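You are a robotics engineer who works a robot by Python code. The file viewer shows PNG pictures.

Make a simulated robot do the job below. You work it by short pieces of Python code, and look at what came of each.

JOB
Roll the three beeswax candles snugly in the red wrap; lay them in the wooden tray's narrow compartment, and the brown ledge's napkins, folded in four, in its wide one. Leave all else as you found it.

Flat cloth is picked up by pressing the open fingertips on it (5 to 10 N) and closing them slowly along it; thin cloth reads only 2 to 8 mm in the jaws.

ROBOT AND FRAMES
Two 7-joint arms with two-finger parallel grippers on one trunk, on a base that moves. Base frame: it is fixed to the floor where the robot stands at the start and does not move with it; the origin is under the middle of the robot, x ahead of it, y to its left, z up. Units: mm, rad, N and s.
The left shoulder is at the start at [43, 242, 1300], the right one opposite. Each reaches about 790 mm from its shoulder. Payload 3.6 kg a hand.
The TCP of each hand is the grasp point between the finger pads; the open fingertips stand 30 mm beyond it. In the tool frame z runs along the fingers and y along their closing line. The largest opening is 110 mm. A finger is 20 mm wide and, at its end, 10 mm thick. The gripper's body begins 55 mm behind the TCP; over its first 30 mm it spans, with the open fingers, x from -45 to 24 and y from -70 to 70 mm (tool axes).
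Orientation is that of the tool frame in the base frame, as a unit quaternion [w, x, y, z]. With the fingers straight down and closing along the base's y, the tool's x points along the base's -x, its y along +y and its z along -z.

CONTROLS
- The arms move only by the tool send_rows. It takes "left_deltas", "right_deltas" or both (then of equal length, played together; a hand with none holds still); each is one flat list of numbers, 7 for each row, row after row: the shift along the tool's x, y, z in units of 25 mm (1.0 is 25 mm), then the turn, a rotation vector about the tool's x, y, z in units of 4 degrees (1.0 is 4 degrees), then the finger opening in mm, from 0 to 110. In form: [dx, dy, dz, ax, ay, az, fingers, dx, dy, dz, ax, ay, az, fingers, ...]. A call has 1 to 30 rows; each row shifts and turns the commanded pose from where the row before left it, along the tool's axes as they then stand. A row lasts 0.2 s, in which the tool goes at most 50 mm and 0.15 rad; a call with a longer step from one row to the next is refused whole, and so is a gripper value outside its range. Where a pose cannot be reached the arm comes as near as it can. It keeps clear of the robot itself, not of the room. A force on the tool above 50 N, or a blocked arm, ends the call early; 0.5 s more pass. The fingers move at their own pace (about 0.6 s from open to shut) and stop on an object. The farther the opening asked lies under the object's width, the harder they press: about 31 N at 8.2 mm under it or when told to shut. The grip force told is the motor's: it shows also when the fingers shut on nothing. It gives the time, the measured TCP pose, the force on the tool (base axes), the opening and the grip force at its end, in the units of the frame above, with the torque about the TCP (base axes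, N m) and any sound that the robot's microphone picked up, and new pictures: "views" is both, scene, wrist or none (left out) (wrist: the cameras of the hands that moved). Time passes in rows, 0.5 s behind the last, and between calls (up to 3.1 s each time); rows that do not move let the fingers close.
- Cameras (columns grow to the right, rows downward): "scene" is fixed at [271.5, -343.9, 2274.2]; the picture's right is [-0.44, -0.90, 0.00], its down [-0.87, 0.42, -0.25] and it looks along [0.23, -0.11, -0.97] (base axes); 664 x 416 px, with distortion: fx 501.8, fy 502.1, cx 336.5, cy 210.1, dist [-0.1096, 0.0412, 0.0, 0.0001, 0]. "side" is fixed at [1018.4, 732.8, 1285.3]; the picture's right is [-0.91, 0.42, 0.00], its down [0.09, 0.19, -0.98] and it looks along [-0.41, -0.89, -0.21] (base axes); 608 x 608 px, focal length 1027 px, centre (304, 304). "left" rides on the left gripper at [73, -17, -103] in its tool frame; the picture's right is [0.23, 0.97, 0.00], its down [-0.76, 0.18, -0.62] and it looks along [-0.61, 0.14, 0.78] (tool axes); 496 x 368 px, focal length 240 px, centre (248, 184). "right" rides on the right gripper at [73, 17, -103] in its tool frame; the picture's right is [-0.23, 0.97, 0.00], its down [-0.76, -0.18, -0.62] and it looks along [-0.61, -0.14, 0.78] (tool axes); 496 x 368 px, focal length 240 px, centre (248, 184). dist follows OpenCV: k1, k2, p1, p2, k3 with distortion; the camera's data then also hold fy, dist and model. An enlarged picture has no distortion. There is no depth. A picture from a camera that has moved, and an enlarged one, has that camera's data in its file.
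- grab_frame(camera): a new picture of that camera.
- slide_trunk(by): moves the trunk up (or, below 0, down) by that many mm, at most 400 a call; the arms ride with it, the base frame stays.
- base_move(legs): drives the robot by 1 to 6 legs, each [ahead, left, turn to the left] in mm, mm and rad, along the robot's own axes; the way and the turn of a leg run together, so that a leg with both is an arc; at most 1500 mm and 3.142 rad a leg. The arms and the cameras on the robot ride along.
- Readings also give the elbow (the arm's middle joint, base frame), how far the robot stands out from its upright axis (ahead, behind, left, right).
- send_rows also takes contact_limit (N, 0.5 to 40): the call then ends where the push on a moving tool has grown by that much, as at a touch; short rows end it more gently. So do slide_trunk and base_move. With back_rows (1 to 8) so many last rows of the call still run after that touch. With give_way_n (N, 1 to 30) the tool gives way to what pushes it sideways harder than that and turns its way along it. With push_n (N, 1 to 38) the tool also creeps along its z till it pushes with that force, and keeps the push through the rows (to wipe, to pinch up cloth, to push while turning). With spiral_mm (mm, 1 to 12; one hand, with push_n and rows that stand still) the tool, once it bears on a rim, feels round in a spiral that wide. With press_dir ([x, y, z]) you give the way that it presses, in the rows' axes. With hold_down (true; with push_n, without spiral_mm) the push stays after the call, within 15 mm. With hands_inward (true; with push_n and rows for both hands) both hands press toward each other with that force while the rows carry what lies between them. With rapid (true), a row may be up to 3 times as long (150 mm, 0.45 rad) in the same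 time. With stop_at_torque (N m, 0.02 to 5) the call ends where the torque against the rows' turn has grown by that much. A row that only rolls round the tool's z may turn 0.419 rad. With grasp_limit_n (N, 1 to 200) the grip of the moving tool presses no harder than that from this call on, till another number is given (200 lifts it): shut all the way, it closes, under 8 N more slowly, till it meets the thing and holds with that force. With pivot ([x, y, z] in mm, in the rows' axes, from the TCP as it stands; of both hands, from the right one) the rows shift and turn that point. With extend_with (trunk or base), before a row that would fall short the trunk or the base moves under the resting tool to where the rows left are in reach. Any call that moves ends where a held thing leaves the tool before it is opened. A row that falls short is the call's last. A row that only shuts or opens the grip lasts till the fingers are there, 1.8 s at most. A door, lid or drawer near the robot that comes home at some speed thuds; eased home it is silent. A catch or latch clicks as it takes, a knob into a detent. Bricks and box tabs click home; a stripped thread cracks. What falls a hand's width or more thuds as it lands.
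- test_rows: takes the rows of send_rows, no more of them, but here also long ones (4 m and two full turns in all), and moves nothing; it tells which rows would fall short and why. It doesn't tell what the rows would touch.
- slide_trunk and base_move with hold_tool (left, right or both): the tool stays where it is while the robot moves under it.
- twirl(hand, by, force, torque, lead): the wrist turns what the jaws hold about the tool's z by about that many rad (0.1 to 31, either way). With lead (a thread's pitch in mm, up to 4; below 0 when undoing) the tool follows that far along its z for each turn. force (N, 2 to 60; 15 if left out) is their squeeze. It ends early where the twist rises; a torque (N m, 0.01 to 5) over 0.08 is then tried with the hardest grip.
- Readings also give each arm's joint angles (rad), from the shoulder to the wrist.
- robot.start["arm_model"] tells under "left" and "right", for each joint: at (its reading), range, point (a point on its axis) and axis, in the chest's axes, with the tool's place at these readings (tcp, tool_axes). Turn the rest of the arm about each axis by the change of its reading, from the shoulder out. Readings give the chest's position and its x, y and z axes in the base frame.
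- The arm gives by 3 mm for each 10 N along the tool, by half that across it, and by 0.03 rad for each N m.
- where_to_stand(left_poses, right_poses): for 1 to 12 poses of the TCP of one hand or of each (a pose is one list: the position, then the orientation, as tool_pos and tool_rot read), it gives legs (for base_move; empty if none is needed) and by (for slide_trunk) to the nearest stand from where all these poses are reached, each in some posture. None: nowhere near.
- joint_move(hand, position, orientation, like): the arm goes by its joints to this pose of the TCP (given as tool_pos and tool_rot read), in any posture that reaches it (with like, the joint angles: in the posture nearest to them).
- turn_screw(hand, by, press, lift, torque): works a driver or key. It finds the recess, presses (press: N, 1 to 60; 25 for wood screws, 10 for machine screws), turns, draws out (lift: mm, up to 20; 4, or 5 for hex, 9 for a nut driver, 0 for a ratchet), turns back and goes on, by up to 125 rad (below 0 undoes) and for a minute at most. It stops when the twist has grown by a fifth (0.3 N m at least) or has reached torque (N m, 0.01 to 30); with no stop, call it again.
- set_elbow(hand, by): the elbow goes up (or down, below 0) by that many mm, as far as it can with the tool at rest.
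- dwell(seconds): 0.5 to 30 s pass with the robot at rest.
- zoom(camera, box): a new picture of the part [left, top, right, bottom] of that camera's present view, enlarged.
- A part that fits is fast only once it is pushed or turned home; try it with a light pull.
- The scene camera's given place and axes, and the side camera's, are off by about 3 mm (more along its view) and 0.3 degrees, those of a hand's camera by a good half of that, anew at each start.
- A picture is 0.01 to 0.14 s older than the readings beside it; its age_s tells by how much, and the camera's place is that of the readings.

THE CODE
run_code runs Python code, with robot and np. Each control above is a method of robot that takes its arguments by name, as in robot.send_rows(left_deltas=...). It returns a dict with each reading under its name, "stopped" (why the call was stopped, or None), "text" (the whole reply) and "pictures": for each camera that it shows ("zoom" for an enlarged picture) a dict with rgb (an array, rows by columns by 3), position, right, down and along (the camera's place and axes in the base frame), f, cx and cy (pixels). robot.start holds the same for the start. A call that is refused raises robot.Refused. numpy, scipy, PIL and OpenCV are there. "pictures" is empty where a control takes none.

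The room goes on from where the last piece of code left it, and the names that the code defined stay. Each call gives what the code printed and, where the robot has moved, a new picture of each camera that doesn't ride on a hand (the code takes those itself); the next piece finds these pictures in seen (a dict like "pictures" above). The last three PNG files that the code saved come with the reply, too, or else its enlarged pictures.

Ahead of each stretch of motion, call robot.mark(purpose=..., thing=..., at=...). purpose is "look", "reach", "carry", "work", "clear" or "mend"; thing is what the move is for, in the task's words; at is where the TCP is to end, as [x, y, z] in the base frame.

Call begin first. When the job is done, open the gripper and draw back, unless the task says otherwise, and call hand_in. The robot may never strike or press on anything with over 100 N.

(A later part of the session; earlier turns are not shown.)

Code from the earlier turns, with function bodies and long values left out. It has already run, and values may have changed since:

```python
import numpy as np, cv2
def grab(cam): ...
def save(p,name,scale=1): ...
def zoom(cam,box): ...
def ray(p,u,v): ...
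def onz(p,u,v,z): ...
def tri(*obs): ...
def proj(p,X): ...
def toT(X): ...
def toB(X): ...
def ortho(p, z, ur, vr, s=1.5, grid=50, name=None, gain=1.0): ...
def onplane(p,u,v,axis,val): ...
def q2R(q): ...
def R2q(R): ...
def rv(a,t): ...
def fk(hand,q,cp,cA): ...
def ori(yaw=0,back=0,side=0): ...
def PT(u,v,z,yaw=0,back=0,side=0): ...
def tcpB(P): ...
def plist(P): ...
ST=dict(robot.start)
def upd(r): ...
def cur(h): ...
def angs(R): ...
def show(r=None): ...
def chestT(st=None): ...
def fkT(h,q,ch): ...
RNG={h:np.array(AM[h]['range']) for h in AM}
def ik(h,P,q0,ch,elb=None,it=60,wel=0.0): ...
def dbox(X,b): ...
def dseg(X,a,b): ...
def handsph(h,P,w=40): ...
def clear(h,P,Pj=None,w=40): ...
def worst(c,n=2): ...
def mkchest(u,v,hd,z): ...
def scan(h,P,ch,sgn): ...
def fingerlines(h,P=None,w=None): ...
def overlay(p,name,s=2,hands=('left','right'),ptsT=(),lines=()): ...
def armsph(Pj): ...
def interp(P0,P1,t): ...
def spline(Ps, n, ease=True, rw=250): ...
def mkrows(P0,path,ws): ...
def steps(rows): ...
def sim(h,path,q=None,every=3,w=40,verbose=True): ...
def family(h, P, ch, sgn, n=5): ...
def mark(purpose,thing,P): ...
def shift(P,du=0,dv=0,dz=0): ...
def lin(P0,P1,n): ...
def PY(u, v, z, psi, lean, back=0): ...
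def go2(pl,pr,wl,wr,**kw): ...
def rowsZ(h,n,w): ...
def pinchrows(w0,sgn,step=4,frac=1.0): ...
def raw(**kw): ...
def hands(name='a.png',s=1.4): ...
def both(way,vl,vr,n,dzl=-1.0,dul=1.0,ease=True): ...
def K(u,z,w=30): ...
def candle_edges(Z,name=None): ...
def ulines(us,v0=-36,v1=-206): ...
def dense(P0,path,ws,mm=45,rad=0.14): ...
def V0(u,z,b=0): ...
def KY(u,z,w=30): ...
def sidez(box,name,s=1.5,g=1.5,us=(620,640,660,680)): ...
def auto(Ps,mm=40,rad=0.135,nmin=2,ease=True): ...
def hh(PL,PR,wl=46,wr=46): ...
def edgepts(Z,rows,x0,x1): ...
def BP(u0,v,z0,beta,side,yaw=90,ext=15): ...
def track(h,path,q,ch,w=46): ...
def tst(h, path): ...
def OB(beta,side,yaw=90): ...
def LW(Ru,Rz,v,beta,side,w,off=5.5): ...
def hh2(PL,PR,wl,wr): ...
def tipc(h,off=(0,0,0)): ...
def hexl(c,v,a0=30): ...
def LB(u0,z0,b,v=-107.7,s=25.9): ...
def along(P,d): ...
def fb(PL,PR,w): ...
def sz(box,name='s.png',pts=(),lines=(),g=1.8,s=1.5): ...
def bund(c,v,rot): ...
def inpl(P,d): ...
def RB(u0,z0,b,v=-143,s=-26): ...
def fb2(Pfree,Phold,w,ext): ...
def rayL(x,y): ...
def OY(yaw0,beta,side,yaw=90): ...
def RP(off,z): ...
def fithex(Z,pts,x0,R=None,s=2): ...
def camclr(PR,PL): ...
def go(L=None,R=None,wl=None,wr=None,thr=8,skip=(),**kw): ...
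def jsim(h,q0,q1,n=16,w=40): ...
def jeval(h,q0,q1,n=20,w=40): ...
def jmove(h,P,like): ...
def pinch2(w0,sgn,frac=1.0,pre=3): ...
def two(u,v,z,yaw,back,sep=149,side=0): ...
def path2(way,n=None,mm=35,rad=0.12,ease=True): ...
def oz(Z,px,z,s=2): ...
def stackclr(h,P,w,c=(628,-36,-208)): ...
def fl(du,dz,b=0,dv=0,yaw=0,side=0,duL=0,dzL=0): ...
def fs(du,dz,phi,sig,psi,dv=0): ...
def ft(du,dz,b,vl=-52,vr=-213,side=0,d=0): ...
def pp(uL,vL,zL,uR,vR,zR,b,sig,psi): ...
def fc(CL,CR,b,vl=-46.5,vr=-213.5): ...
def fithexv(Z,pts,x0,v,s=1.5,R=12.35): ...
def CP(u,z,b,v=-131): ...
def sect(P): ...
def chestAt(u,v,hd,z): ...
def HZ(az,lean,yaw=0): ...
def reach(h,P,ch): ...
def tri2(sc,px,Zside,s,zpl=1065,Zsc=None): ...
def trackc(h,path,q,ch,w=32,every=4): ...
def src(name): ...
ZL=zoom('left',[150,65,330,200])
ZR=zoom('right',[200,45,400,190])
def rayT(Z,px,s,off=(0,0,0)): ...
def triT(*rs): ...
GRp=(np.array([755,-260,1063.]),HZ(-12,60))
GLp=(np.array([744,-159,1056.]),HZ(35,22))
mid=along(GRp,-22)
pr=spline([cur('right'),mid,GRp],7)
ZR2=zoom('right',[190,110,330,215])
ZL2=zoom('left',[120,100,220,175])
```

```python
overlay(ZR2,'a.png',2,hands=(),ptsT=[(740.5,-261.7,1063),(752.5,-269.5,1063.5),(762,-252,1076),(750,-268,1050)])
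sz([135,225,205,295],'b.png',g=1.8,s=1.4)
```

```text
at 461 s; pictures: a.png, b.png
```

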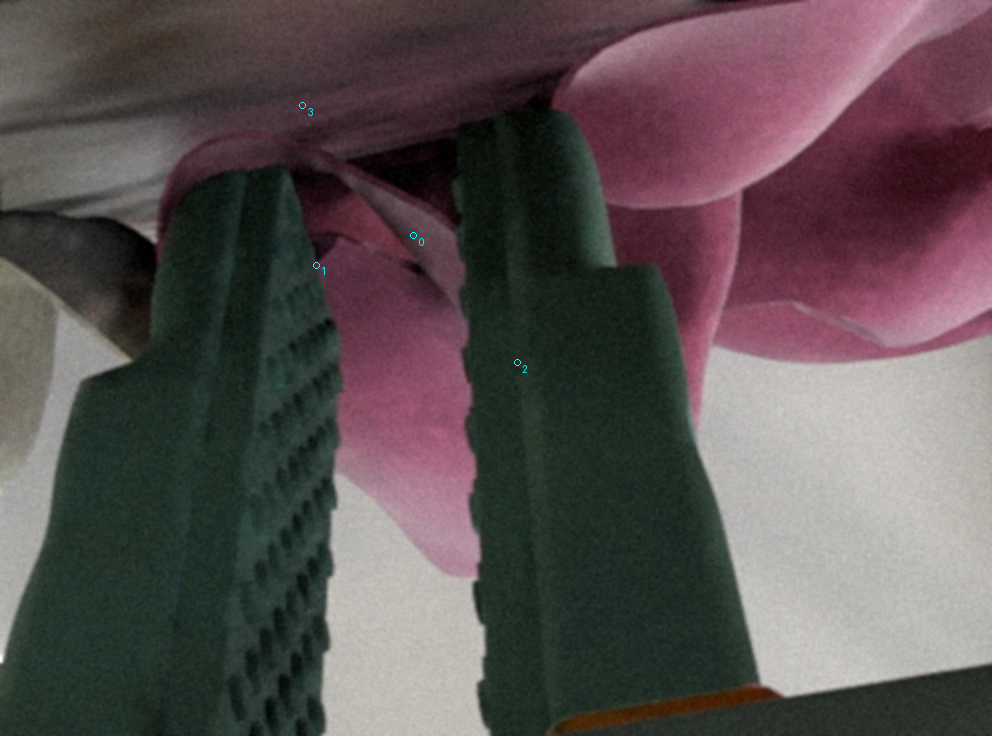

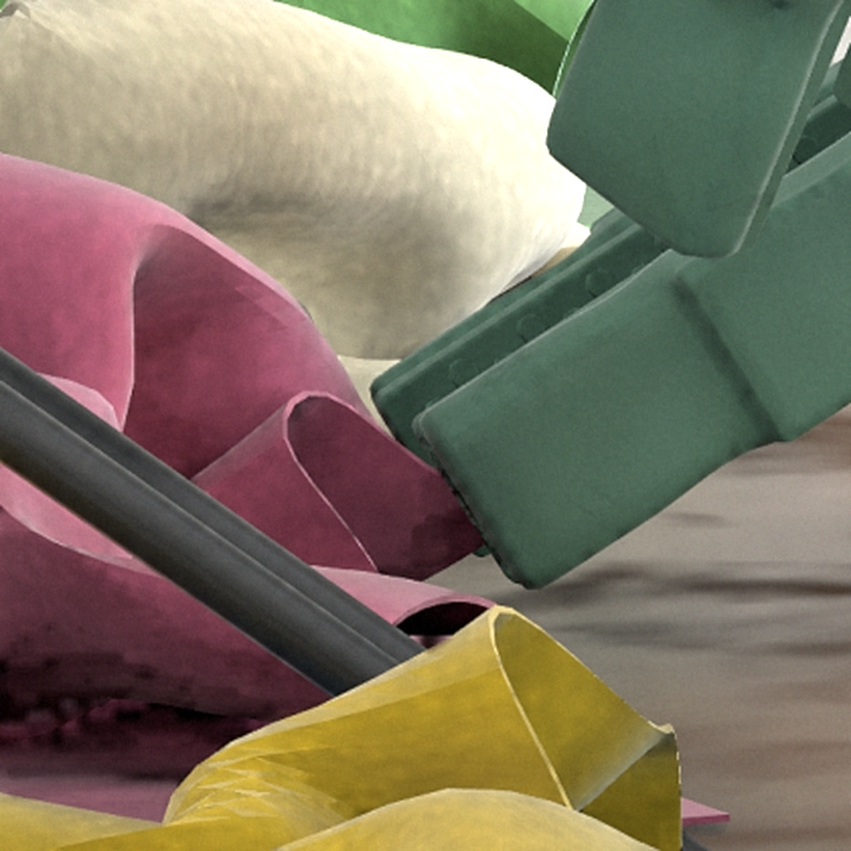

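```python
P0=cur('right')
R1=P0[1]@rv([0,0,1],np.radians(-25));R2=P0[1]@rv([0,0,1],np.radians(25))
print(-R1[:,0],-R2[:,0])
Rn=R1 if (-R1[:,0])[1]>(-R2[:,0])[1] else R2
P1=(np.array([762,-258,1064.]),Rn)
for sx in(-10,10):
    for sy in(-18,18): print((P1[0]+Rn@np.array([sx,sy,0])).round(1))
print(worst(clear('right',P1,None,16),2))
```

```text
[0.4 0.5 0.8] [ 0.5 -0.3  0.8]
[ 772.7 -268.  1078.4]
[ 758.4 -237.8 1065.2]
[ 765.6 -278.2 1062.8]
[ 751.3 -248.  1049.6]
[('ledge', (38, 'h25')), ('rod', (118, 'h23'))]
at 461 s; pictures: none, as the robot has not moved
```

```python
Rn=P0[1]@rv([0,0,1],np.radians(-20))
P1=(np.array([762.5,-257.5,1064.5]),Rn)
mark('reach','pink napkin, near-right corner',P1)
r=go(R=[interp(P0,(P0[0]+np.array([0,1,1.5]),Rn),.5),(P0[0]+np.array([2,1,1.5]),interp(P0,P1,.9)[1]),P1],wr=14,skip=('ledge',))
sz([135,225,205,295],'b.png',g=1.8,s=1.4)
ZR2=zoom('right',[190,110,330,215]);ZR2['rgb']=np.clip(ZR2['rgb']*1.8,0,255).astype(np.uint8);overlay(ZR2,'a.png',2,hands=())
```

```text
stopped: None t 461.8
l tip [ 721.1 -143.7 1107.8] yaw/back/side [-43.2  20.9  18.8] w 32.0 gf 0.0 F [-0.2 -0.3  0.1] elb [ 573.  199. 1258.] q [1.48, -0.13, -1.37, 1.34, 1.54, -1.66, 1.23]
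r tip [ 762.5 -258.2 1064.3] yaw/back/side [ 43.1  57.7 -19.7] w 13.8 gf 0.1 F [-0.2  0.2  0.1] elb [ 357. -487. 1169.] q [0.5, 1.11, -0.68, 2.14, 0.65, -0.96, 0.77]
["right joints allow a turn about the tool's z of: [3.316, -4.712]"]
right err [-0.  -0.7 -0.2] [('ledge', (40, 'h25')), ('frame', (81, 'a9')), ('wallR', (93, 'a9'))]
at 462 s; pictures: scene, side, b.png, a.png
```

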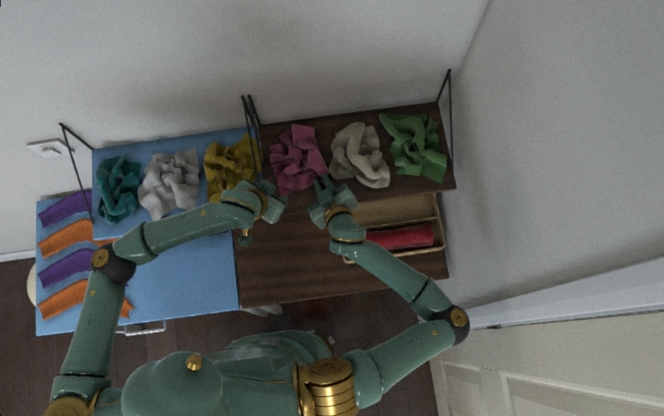

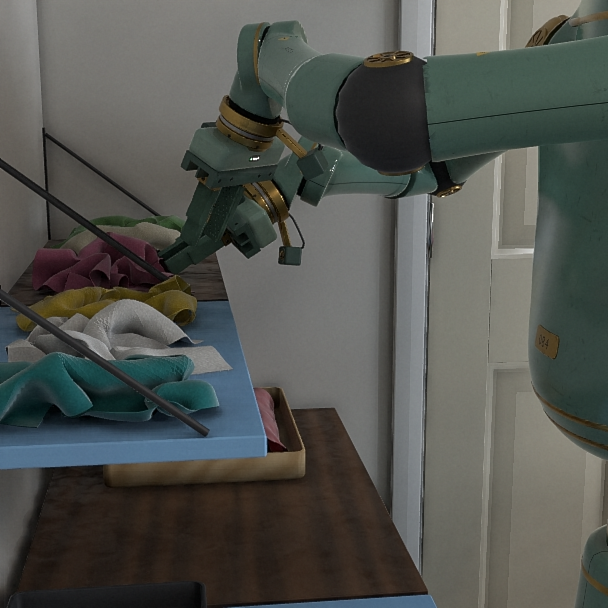

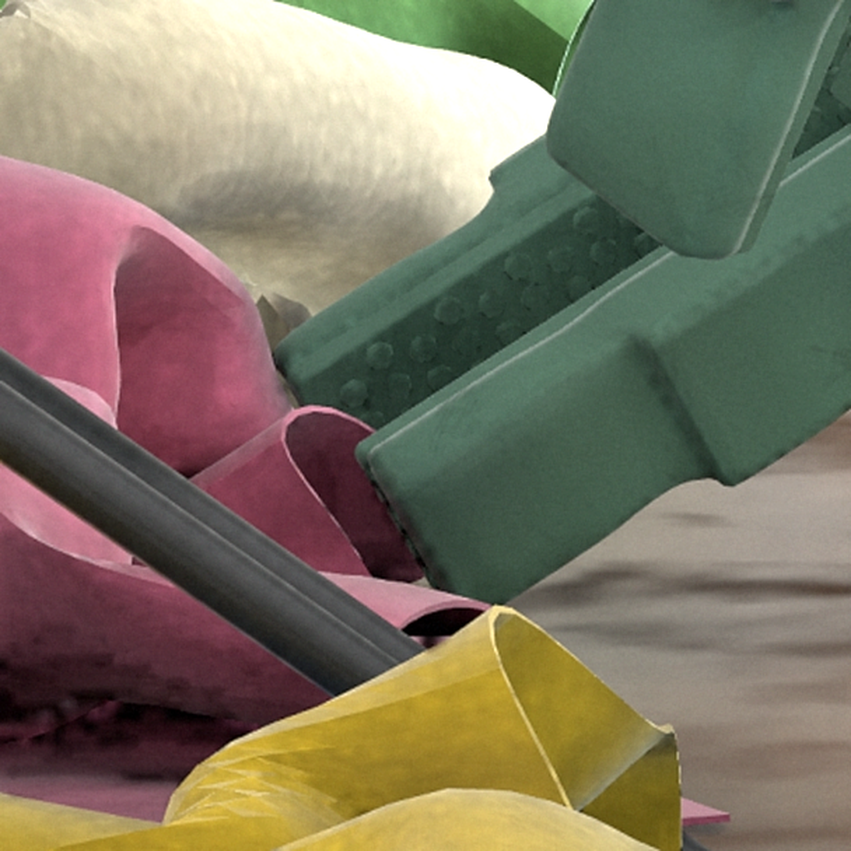

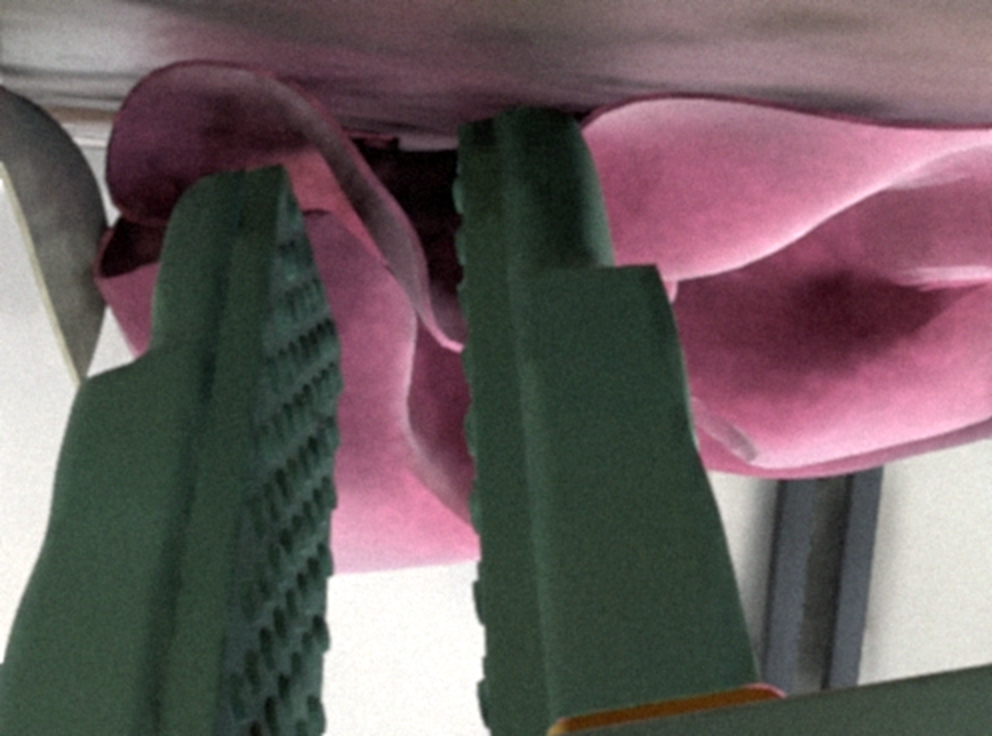

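```python
mark('reach','pink napkin, near-right corner',cur('right'))
r=raw(right_deltas=[0,0,0,0,0,0,8.]+[0,0,0,0,0,0,0.]*2)
sz([135,225,205,295],'b.png',g=1.8,s=1.2)
ZR2=zoom('right',[190,110,330,215]);ZR2['rgb']=np.clip(ZR2['rgb']*1.8,0,255).astype(np.uint8);overlay(ZR2,'a.png',1.6,hands=())
```

```text
stopped: None t 463.0
l tip [ 721.1 -143.7 1107.7] yaw/back/side [-43.2  20.9  18.8] w 32.0 gf 0.1 F [-0.1 -0.3  0.1] elb [ 573.  199. 1258.] q [1.48, -0.13, -1.37, 1.34, 1.54, -1.66, 1.23]
r tip [ 763.1 -257.5 1064.6] yaw/back/side [ 43.   57.7 -19.7] w 1.8 gf 21.8 F [-0.2  0.2  0.2] elb [ 358. -487. 1169.] q [0.51, 1.1, -0.68, 2.14, 0.65, -0.96, 0.77]
[]
at 463 s; pictures: scene, side, b.png, a.png
```

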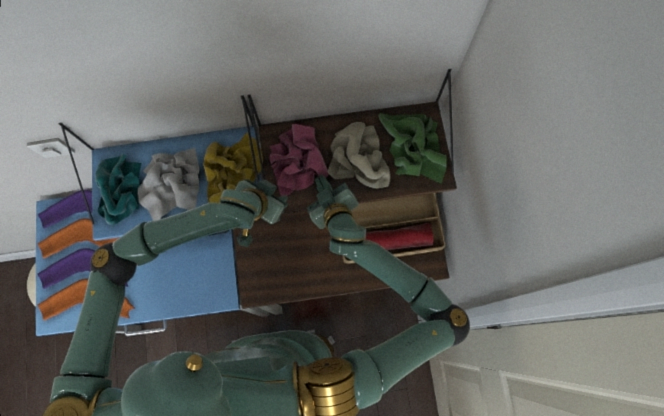

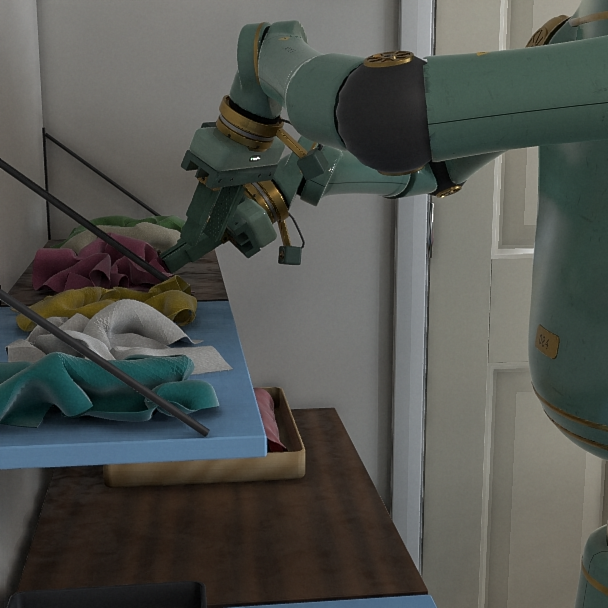

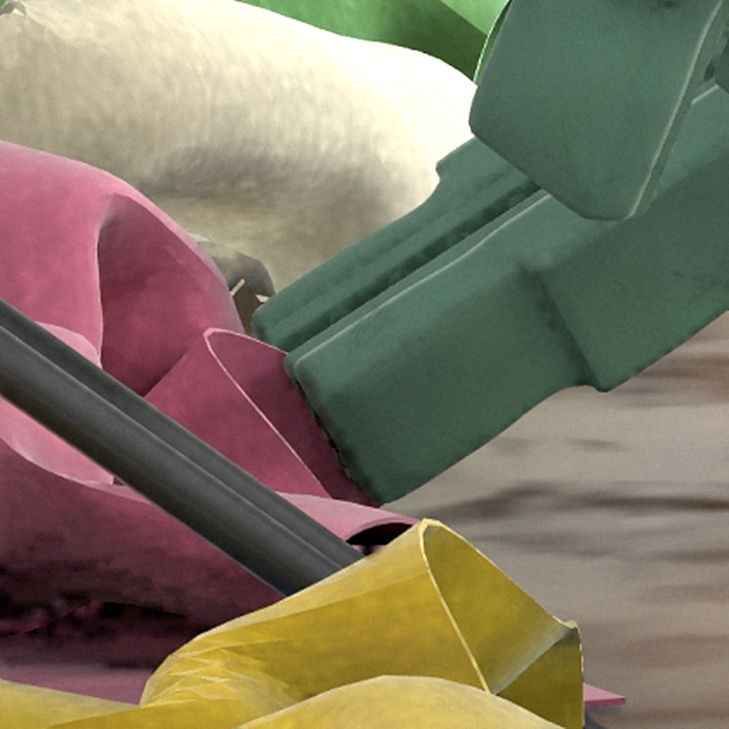

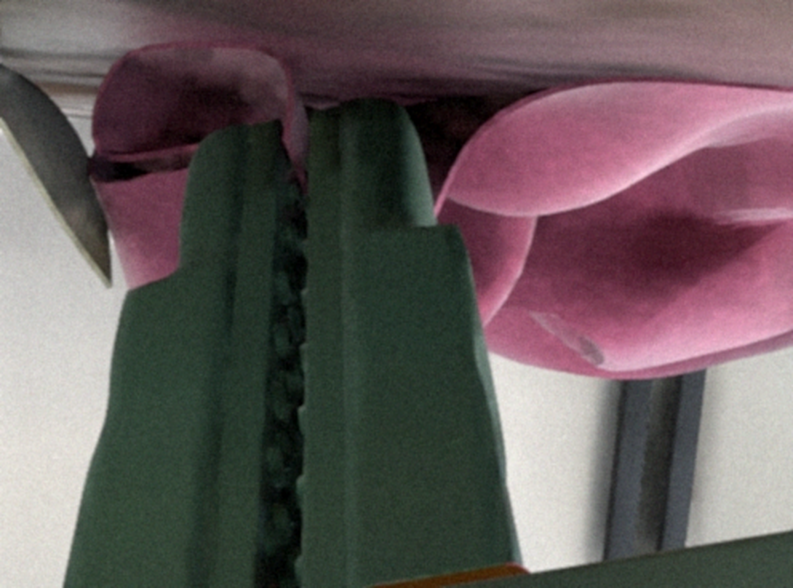

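```python
PR1=(np.array([722,-288,1085.]),HZ(-12,52,15))
PL1=(np.array([727,-147,1068.]),HZ(35,24))
print(hh2(PL1,PR1,24,2),hh2(GLp,PR1,24,2))
pr=spline([cur('right'),PR1],6);pl=spline([cur('left'),PL1],6)
mark('reach','pink napkin, near-left corner',PL1)
r=go(L=pl,R=pr,wl=24,wr=0,skip=('ledge',))
ZL=zoom('left',[150,95,330,230]);ZR=zoom('right',[200,60,400,210])
for Zx,n in((ZL,'a.png'),(ZR,'b.png')):
    Zx['rgb']=np.clip(Zx['rgb']*1.5,0,255).astype(np.uint8)
    overlay(Zx,n,1.8,hands=())
ortho(grab('left'),1049,(700,800),(-210,-110),s=8,grid=10,name='c.png',gain=1.4)
```

```text
(53, 7, 23) (51, 9, 23)
stopped: None t 464.8
l tip [ 726.9 -147.5 1068.1] yaw/back/side [-37.5  19.3  14.3] w 24.0 gf 0.1 F [-0.1 -0.3  0.1] elb [ 564.  179. 1245.] q [1.43, -0.2, -1.41, 1.19, 1.52, -1.65, 1.25]
r tip [ 721.9 -288.3 1085.3] yaw/back/side [ 34.   50.5 -14.7] w 1.8 gf 21.5 F [0.  0.3 0.2] elb [ 333. -513. 1225.] q [0.52, 1.31, -0.64, 2.25, 0.94, -1.03, 0.85]
["left joints allow a turn about the tool's z of: [4.189, -1.745]", "right joints allow a turn about the tool's z of: [2.967, -4.014]"]
left err [-0.1 -0.5  0.1] [('rod', (74, 'h23')), ('ledge', (88, 'h28')), ('wallB', (193, 'h23'))]
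right err [-0.1 -0.3  0.3] [('frame', (55, 'a9')), ('wallR', (66, 'a9')), ('ledge', (85, 'h28'))]
at 465 s; pictures: scene, side, a.png, b.png, c.png
```

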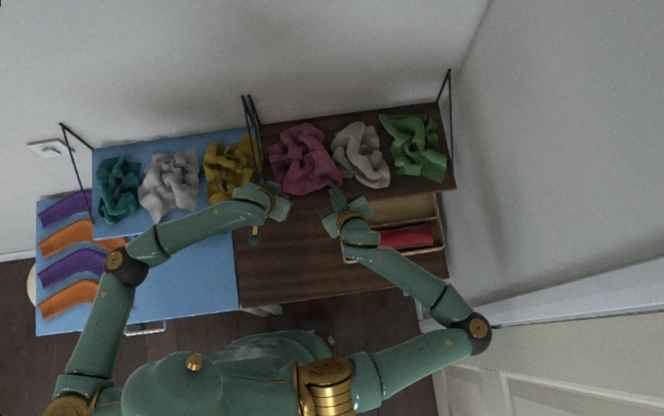

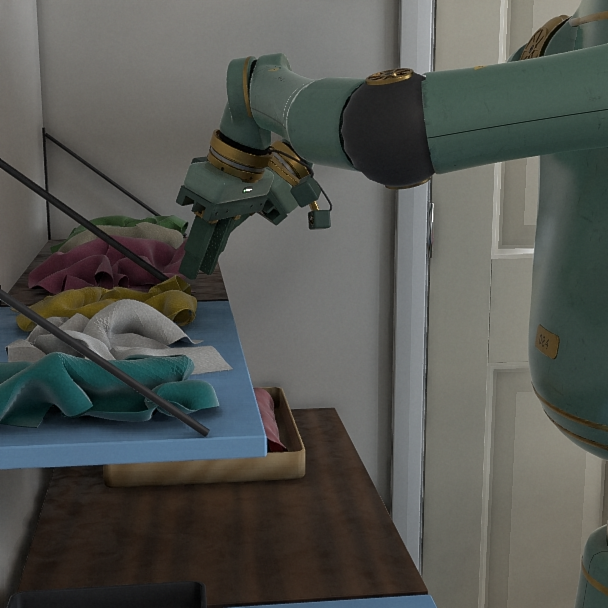

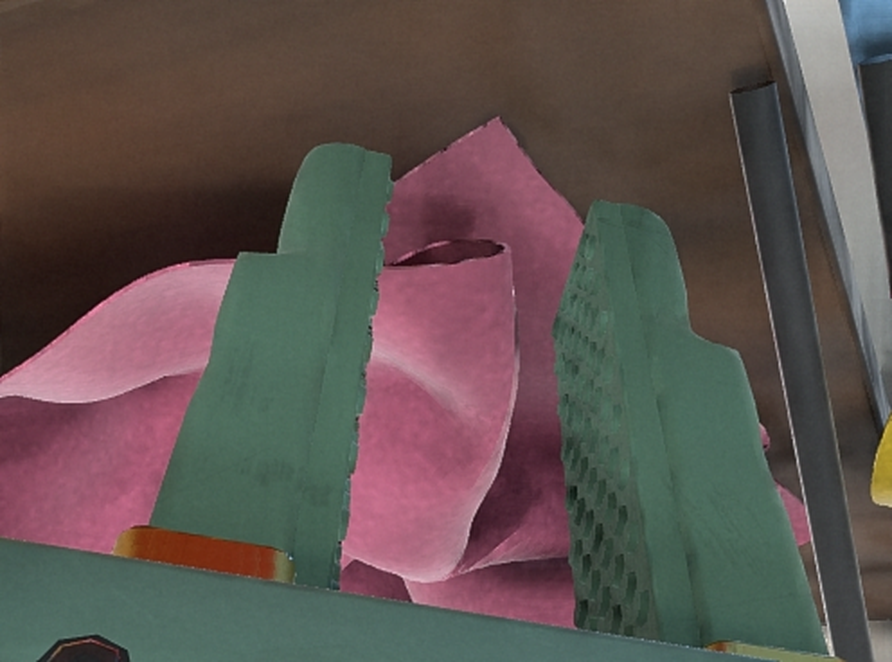

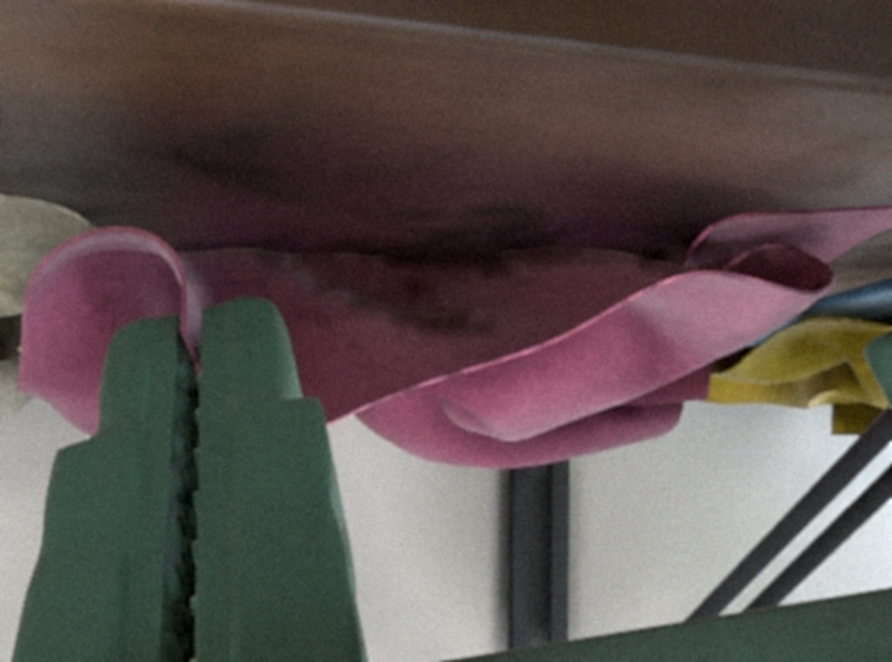

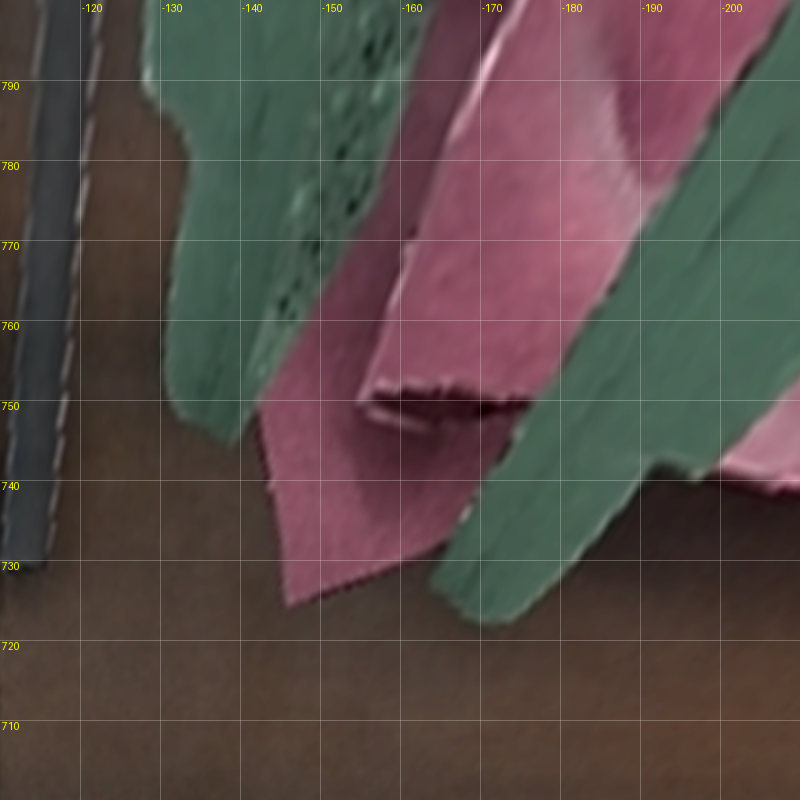

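```python
PR2=(np.array([737,-335,1104.]),HZ(-12,45,10))
mark('work','spread the pink napkin',PR2)
r=go(R=spline([cur('right'),PR2],6),wr=0,skip=('ledge',))
ZL=zoom('left',[150,95,330,230]);ZR=zoom('right',[200,60,460,255])
for Zx,n in((ZL,'a.png'),(ZR,'b.png')):
    Zx['rgb']=np.clip(Zx['rgb']*1.5,0,255).astype(np.uint8)
    overlay(Zx,n,1.8,hands=())
ortho(grab('left'),1049,(700,800),(-210,-110),s=8,grid=10,name='c.png',gain=1.4)
```

```text
stopped: None t 466.6
l tip [ 727.  -147.3 1068.3] yaw/back/side [-37.5  19.3  14.3] w 24.0 gf 0.0 F [-0.1 -0.3  0.1] elb [ 565.  179. 1245.] q [1.43, -0.19, -1.41, 1.2, 1.52, -1.65, 1.25]
r tip [ 736.5 -335.  1103.5] yaw/back/side [ 26.8  43.8 -11.8] w 1.8 gf 21.4 F [0.2 0.6 0. ] elb [ 337. -517. 1244.] q [0.66, 1.35, -0.62, 2.1, 1.32, -1.1, 0.67]
["right joints allow a turn about the tool's z of: [2.269, -3.665]"]
right err [-0.5  0.  -0.5] [('frame', (51, 'a9')), ('wallR', (63, 'a9')), ('ledge', (104, 'h28'))]
at 467 s; pictures: scene, side, a.png, b.png, c.png
```

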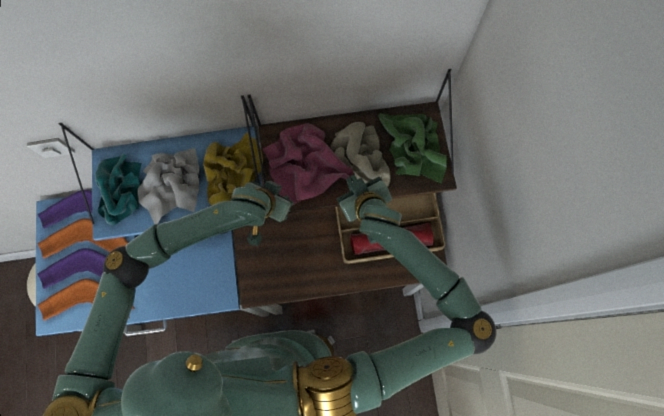

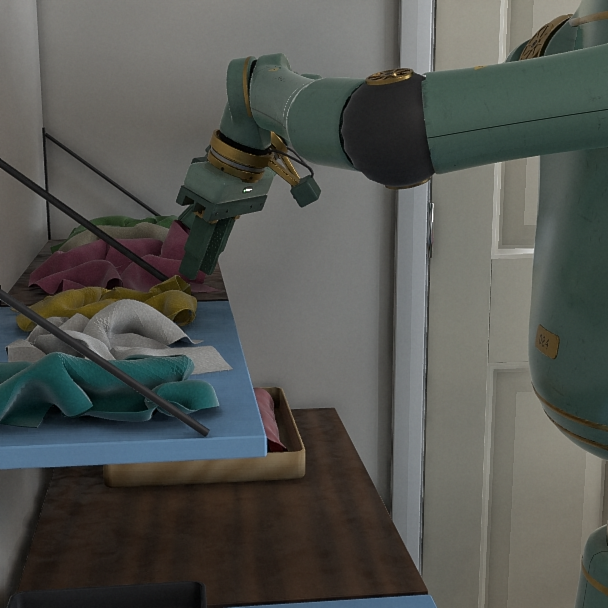

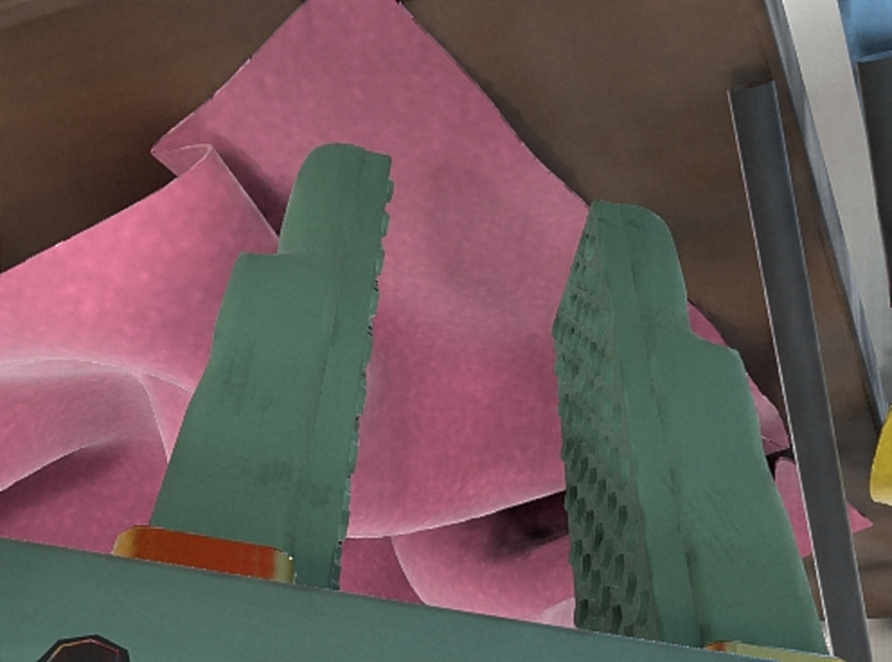

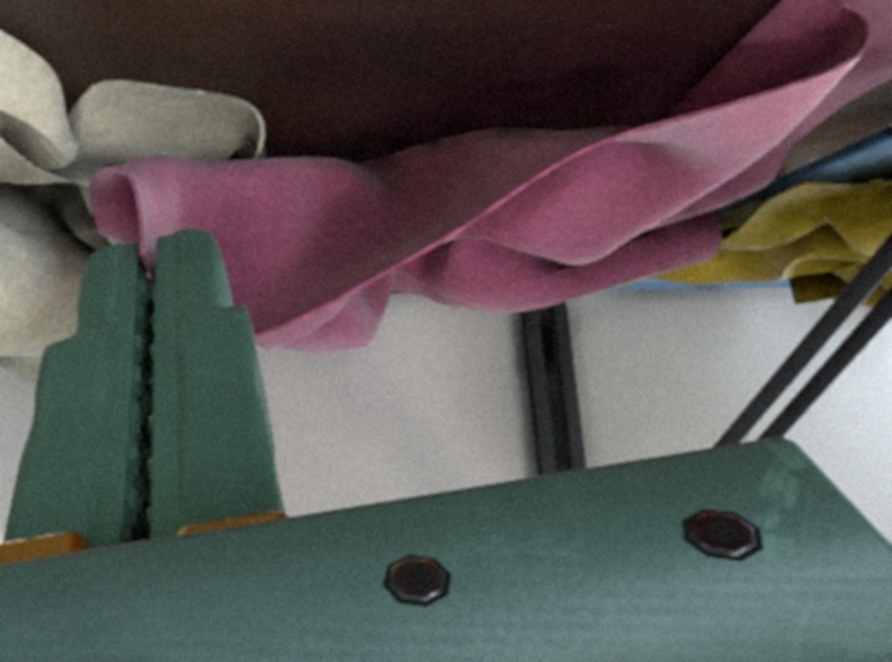

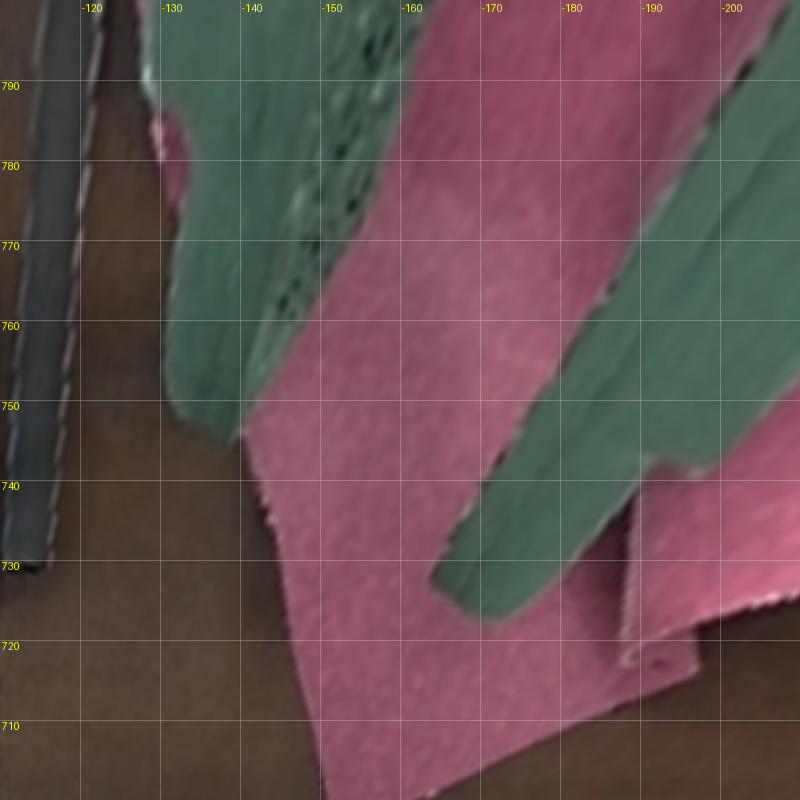

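```python
pL=grab('left')
ortho(pL,1049,(670,790),(-230,-110),s=7,grid=10,name='c.png',gain=1.4)
sz([120,215,240,315],'b.png',g=1.8,s=1.3)
```

```text
at 467 s; pictures: c.png, b.png
```

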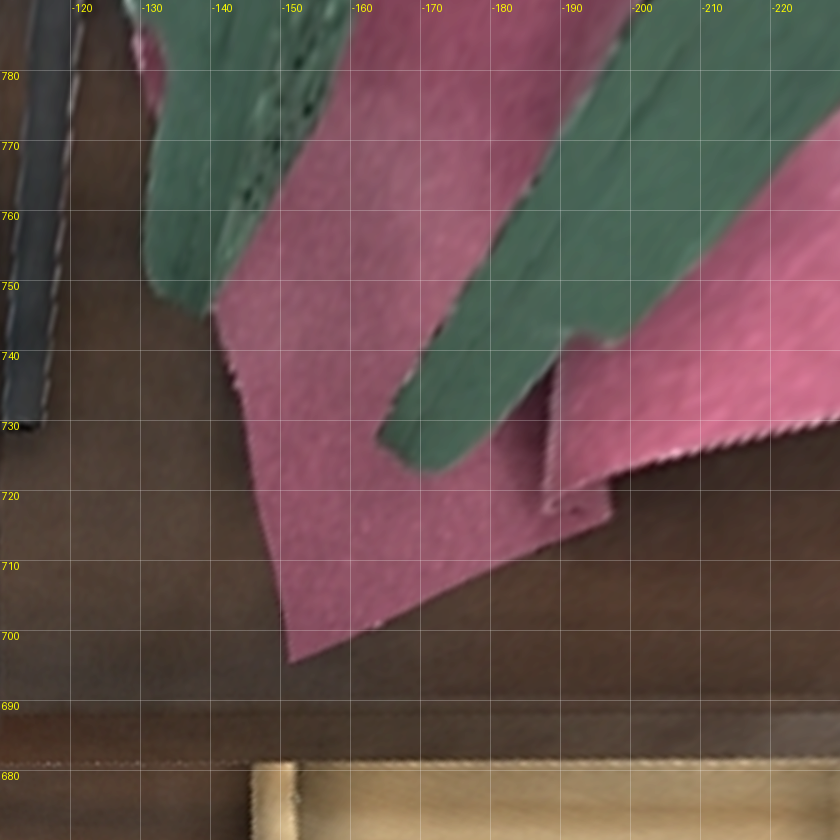

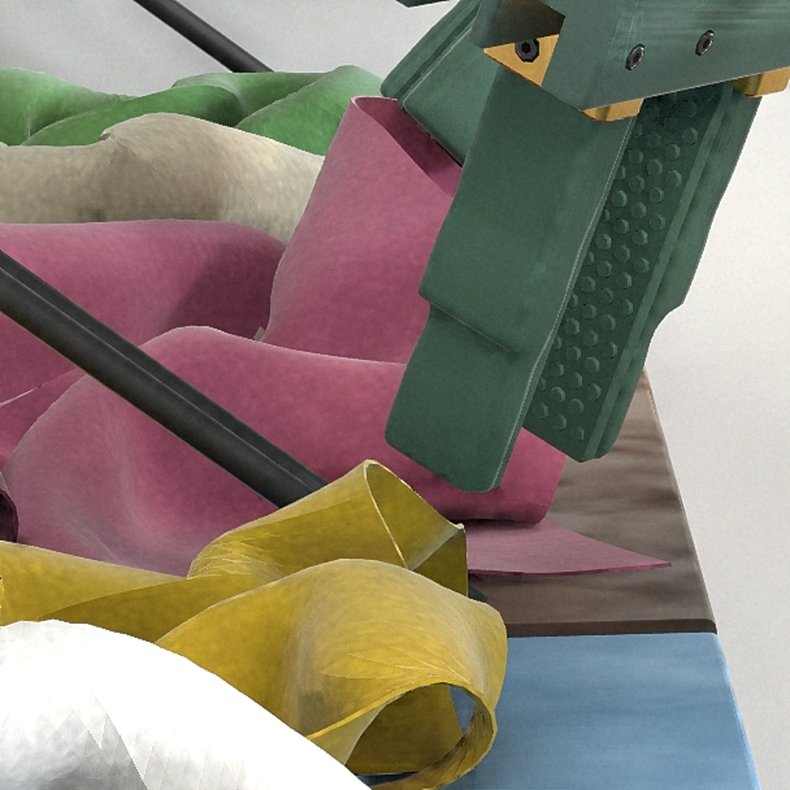

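```python
GLp=(np.array([727.8,-166.1,1055.8]),HZ(24,18))
pl=spline([cur('left'),(np.array([727.3,-156,1058.]),HZ(26,19)),GLp],4)
mark('reach','pink napkin, near-left corner',GLp)
r=go(L=pl,wl=24,skip=('ledge',))
b=np.radians(18)
r=raw(left_deltas=pinch2(24,0,pre=4),push_n=8,press_dir=[float(np.sin(b)),0,float(np.cos(b))])
print(r['left_torque'] if 'left_torque' in r else [k for k in r])
ZL=zoom('left',[170,90,330,210]);ZL['rgb']=np.clip(ZL['rgb']*1.5,0,255).astype(np.uint8);overlay(ZL,'a.png',1.8,hands=())
sz([120,215,240,315],'b.png',g=1.8,s=1.3)
```

```text
stopped: None t 468.3
l tip [ 727.3 -165.6 1056.4] yaw/back/side [-25.3  16.7   7.4] w 24.0 gf 0.1 F [-0.1 -0.3  0.6] elb [ 545.  126. 1254.] q [1.45, -0.38, -1.41, 0.89, 1.58, -1.71, 1.36]
r tip [ 736.5 -334.2 1103.4] yaw/back/side [ 26.8  43.8 -11.8] w 1.8 gf 21.2 F [0.3 0.5 0. ] elb [ 337. -517. 1244.] q [0.65, 1.35, -0.62, 2.1, 1.32, -1.1, 0.67]
["left joints allow a turn about the tool's z of: [4.363, -1.571]"]
left err [-0.5  0.5  0.6] [('rod', (66, 'h23')), ('ledge', (79, 'h27')), ('wallB', (196, 'h23'))]
stopped: None t 471.0
l tip [ 727.5 -166.1 1049.7] yaw/back/side [-25.5  16.8   7.8] w 1.8 gf 30.6 F [-0.2  0.2  6. ] elb [ 545.  127. 1250.] q [1.44, -0.38, -1.42, 0.89, 1.56, -1.69, 1.35]
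r tip [ 736.1 -334.3 1103.8] yaw/back/side [ 26.8  43.8 -11.8] w 1.8 gf 21.5 F [0.3 0.3 0.1] elb [ 337. -517. 1244.] q [0.65, 1.35, -0.62, 2.1, 1.32, -1.1, 0.67]
[]
[0.05, -0.03, 0.01]
at 471 s; pictures: scene, side, a.png, b.png
```

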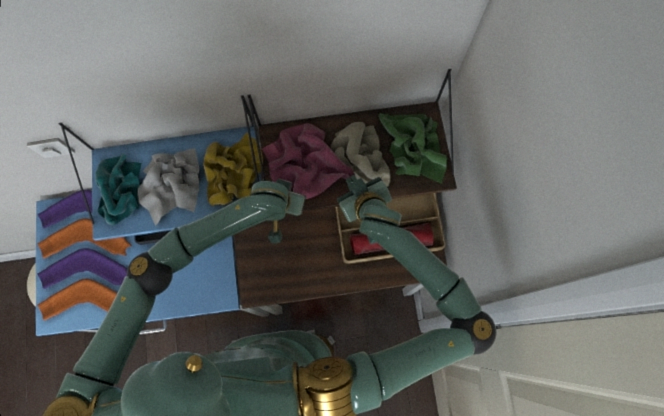

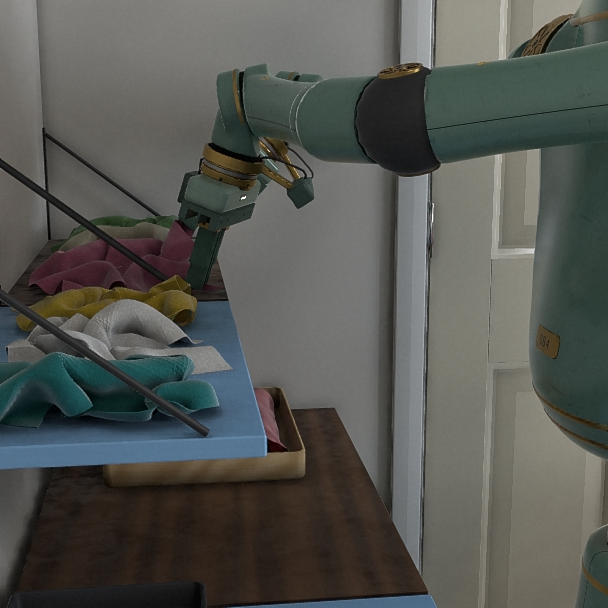

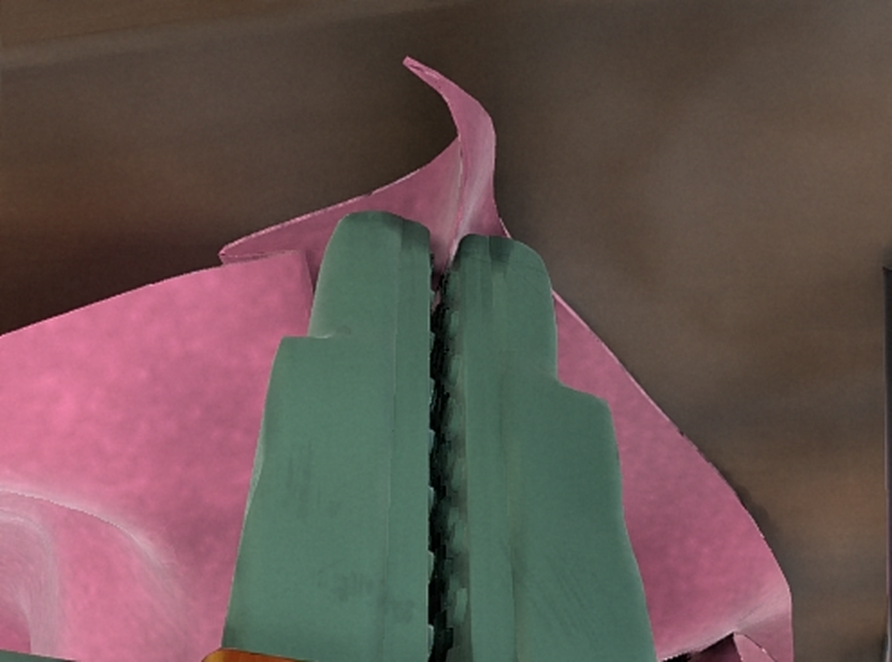

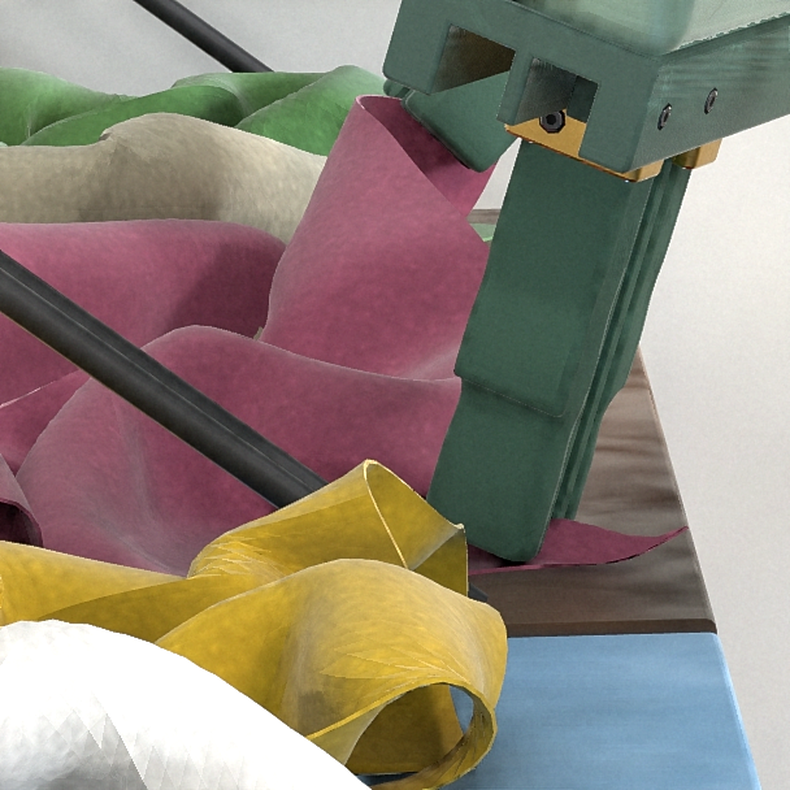

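```python
A=lambda *a:np.array(a,float)
way=[((A(715,-166,1078),HZ(26,18)),(A(722,-345,1122),OB(40,-13,38))),
     ((A(650,-162,1105),HZ(32,22)),(A(655,-358,1128),OB(28,-18,62))),
     ((A(575,-150,1085),HZ(36,22)),(A(579,-352,1105),OB(14,-24,82))),
     ((A(525,-110,1035),HZ(36,18)),(A(529,-315,1056),OB(5,-28,90))),
     ((A(505,-30,1005),HZ(36,14)),(A(509,-237,1026),OB(0,-32,90)))]
pl,pr=path2(way,mm=30);print(len(pl))
qL=sim('left',pl,every=3,w=3);qR=sim('right',pr,every=3,w=3)
print(chestT()[0])
```

```text
20
0 [ 727. -166. 1054.] e0 elb [ 545.  126. 1253.] [1.45, -0.38, -1.41, 0.89, 1.57, -1.7, 1.34] [('rod', (64, 'h23')), ('ledge', (77, 'h27'))]
3 [ 719. -166. 1072.] e0 elb [ 548.  131. 1260.] [1.47, -0.36, -1.39, 0.95, 1.62, -1.75, 1.38] [('rod', (82, 'h23')), ('ledge', (95, 'h27'))]
6 [ 687. -165. 1096.] e0 elb [ 559.  152. 1266.] [1.5, -0.28, -1.4, 1.19, 1.66, -1.82, 1.5] [('rod', (119, 'h23')), ('ledge', (120, 'h28'))]
9 [ 622. -159. 1101.] e0 elb [ 566.  173. 1267.] [1.51, -0.21, -1.44, 1.52, 1.69, -1.88, 1.71] [('ledge', (147, 'h25')), ('rod', (163, 'h23'))]
12 [ 555. -140. 1070.] e0 elb [ 568.  184. 1255.] [1.48, -0.18, -1.54, 1.77, 1.69, -1.89, 1.9] [('ledge', (157, 'h23')), ('rod', (188, 'h23'))]
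15 [ 518.  -95. 1026.] e0 elb [ 570.  213. 1234.] [1.42, -0.08, -1.64, 1.95, 1.67, -1.89, 2.01] [('ledge', (158, 'h23')), ('rod', (205, 'h23'))]
18 [ 506.  -44. 1008.] e0 elb [ 573.  256. 1225.] [1.4, 0.05, -1.68, 2.11, 1.65, -1.88, 2.04] [('ledge', (160, 'h23')), ('rod', (194, 'a9'))]
19 [ 505.  -30. 1005.] e0 elb [ 573.  269. 1223.] [1.4, 0.1, -1.69, 2.15, 1.65, -1.88, 2.03] [('ledge', (159, 'h23')), ('rod', (190, 'a9'))]
left min [('rod', (64, 'h23', 0)), ('ledge', (77, 'h27', 0)), ('wallB', (196, 'h23', 0)), ('table', (321, 'h28', 19))]
0 [ 736. -336. 1107.] e0 elb [ 336. -518. 1246.] [0.67, 1.36, -0.62, 2.08, 1.36, -1.1, 0.59] [('frame', (50, 'a9')), ('wallR', (62, 'a9'))]
3 [ 727. -343. 1120.] e0 elb [ 329. -521. 1261.] [0.7, 1.41, -0.61, 2.06, 1.55, -1.1, 0.27] [('frame', (47, 'a9')), ('wallR', (59, 'a9'))]
6 [ 693. -353. 1126.] e0 elb [ 308. -527. 1289.] [0.69, 1.52, -0.6, 2.04, 1.84, -1.13, -0.15] [('frame', (46, 'a9')), ('wallR', (53, 'a9'))]
9 [ 627. -357. 1124.] e0 elb [ 273. -528. 1337.] [0.67, 1.72, -0.65, 2.09, 2.18, -1.15, -0.62] [('wallR', (52, 'a9')), ('frame', (58, 'a10'))]
12 [ 558. -344. 1090.] e0 elb [ 254. -524. 1359.] [0.66, 1.82, -0.8, 2.15, 2.36, -1.15, -0.97] [('wallR', (56, 'a9')), ('frame', (68, 'a10'))]
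15 [ 522. -301. 1047.] e0 elb [ 267. -527. 1342.] [0.61, 1.76, -0.88, 2.25, 2.28, -1.09, -0.96] [('wallR', (53, 'a9')), ('frame', (65, 'a10'))]
18 [ 510. -251. 1029.] e0 elb [ 287. -529. 1309.] [0.57, 1.64, -0.87, 2.32, 2.14, -1.09, -0.77] [('wallR', (51, 'a9')), ('frame', (53, 'a9'))]
19 [ 509. -237. 1026.] e0 elb [ 294. -529. 1296.] [0.56, 1.59, -0.86, 2.33, 2.11, -1.11, -0.7] [('frame', (50, 'a9')), ('wallR', (51, 'a9'))]
right min [('frame', (46, 'a9', 4)), ('wallR', (51, 'a9', 7)), ('ledge', (110, 'h28', 0)), ('rod', (212, 'h23', 0))]
[ 249.8   25.2 1301.7]
at 471 s; pictures: none, as the robot has not moved
```

```python
pl,pr=path2(way[:2],mm=22)
mark('carry','pink napkin to the table',way[3][0])
r=go(L=pl,R=pr,wl=0,wr=0,skip=('ledge',))
hands('a.png')
ortho(zoom('scene',[235,100,465,235]),1060,(560,950),(-620,-80),s=2,name='b.png',gain=1.2)
```

```text
stopped: None t 473.9
l tip [ 650.3 -162.2 1102.9] yaw/back/side [-33.6  18.2  12.1] w 1.8 gf 31.4 F [ 0.1 -0.5  0. ] elb [ 565.  167. 1267.] q [1.51, -0.23, -1.42, 1.41, 1.68, -1.86, 1.63]
r tip [ 655.6 -358.8 1127.5] yaw/back/side [ 71.1  26.6 -20.7] w 1.8 gf 21.6 F [0.4 0.3 0.1] elb [ 285. -528. 1321.] q [0.67, 1.65, -0.61, 2.07, 2.04, -1.13, -0.42]
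["left joints allow a turn about the tool's z of: [4.538, -1.396]", "right joints allow a turn about the tool's z of: [4.363, -2.618]"]
left err [ 0.3 -0.2 -2.1] [('ledge', (134, 'h28')), ('rod', (148, 'h23')), ('wallB', (270, 'h23'))]
right err [ 0.6 -0.8 -0.5] [('wallR', (51, 'a9')), ('frame', (54, 'a9')), ('ledge', (156, 'h27'))]
at 474 s; pictures: scene, side, a.png, b.png
```

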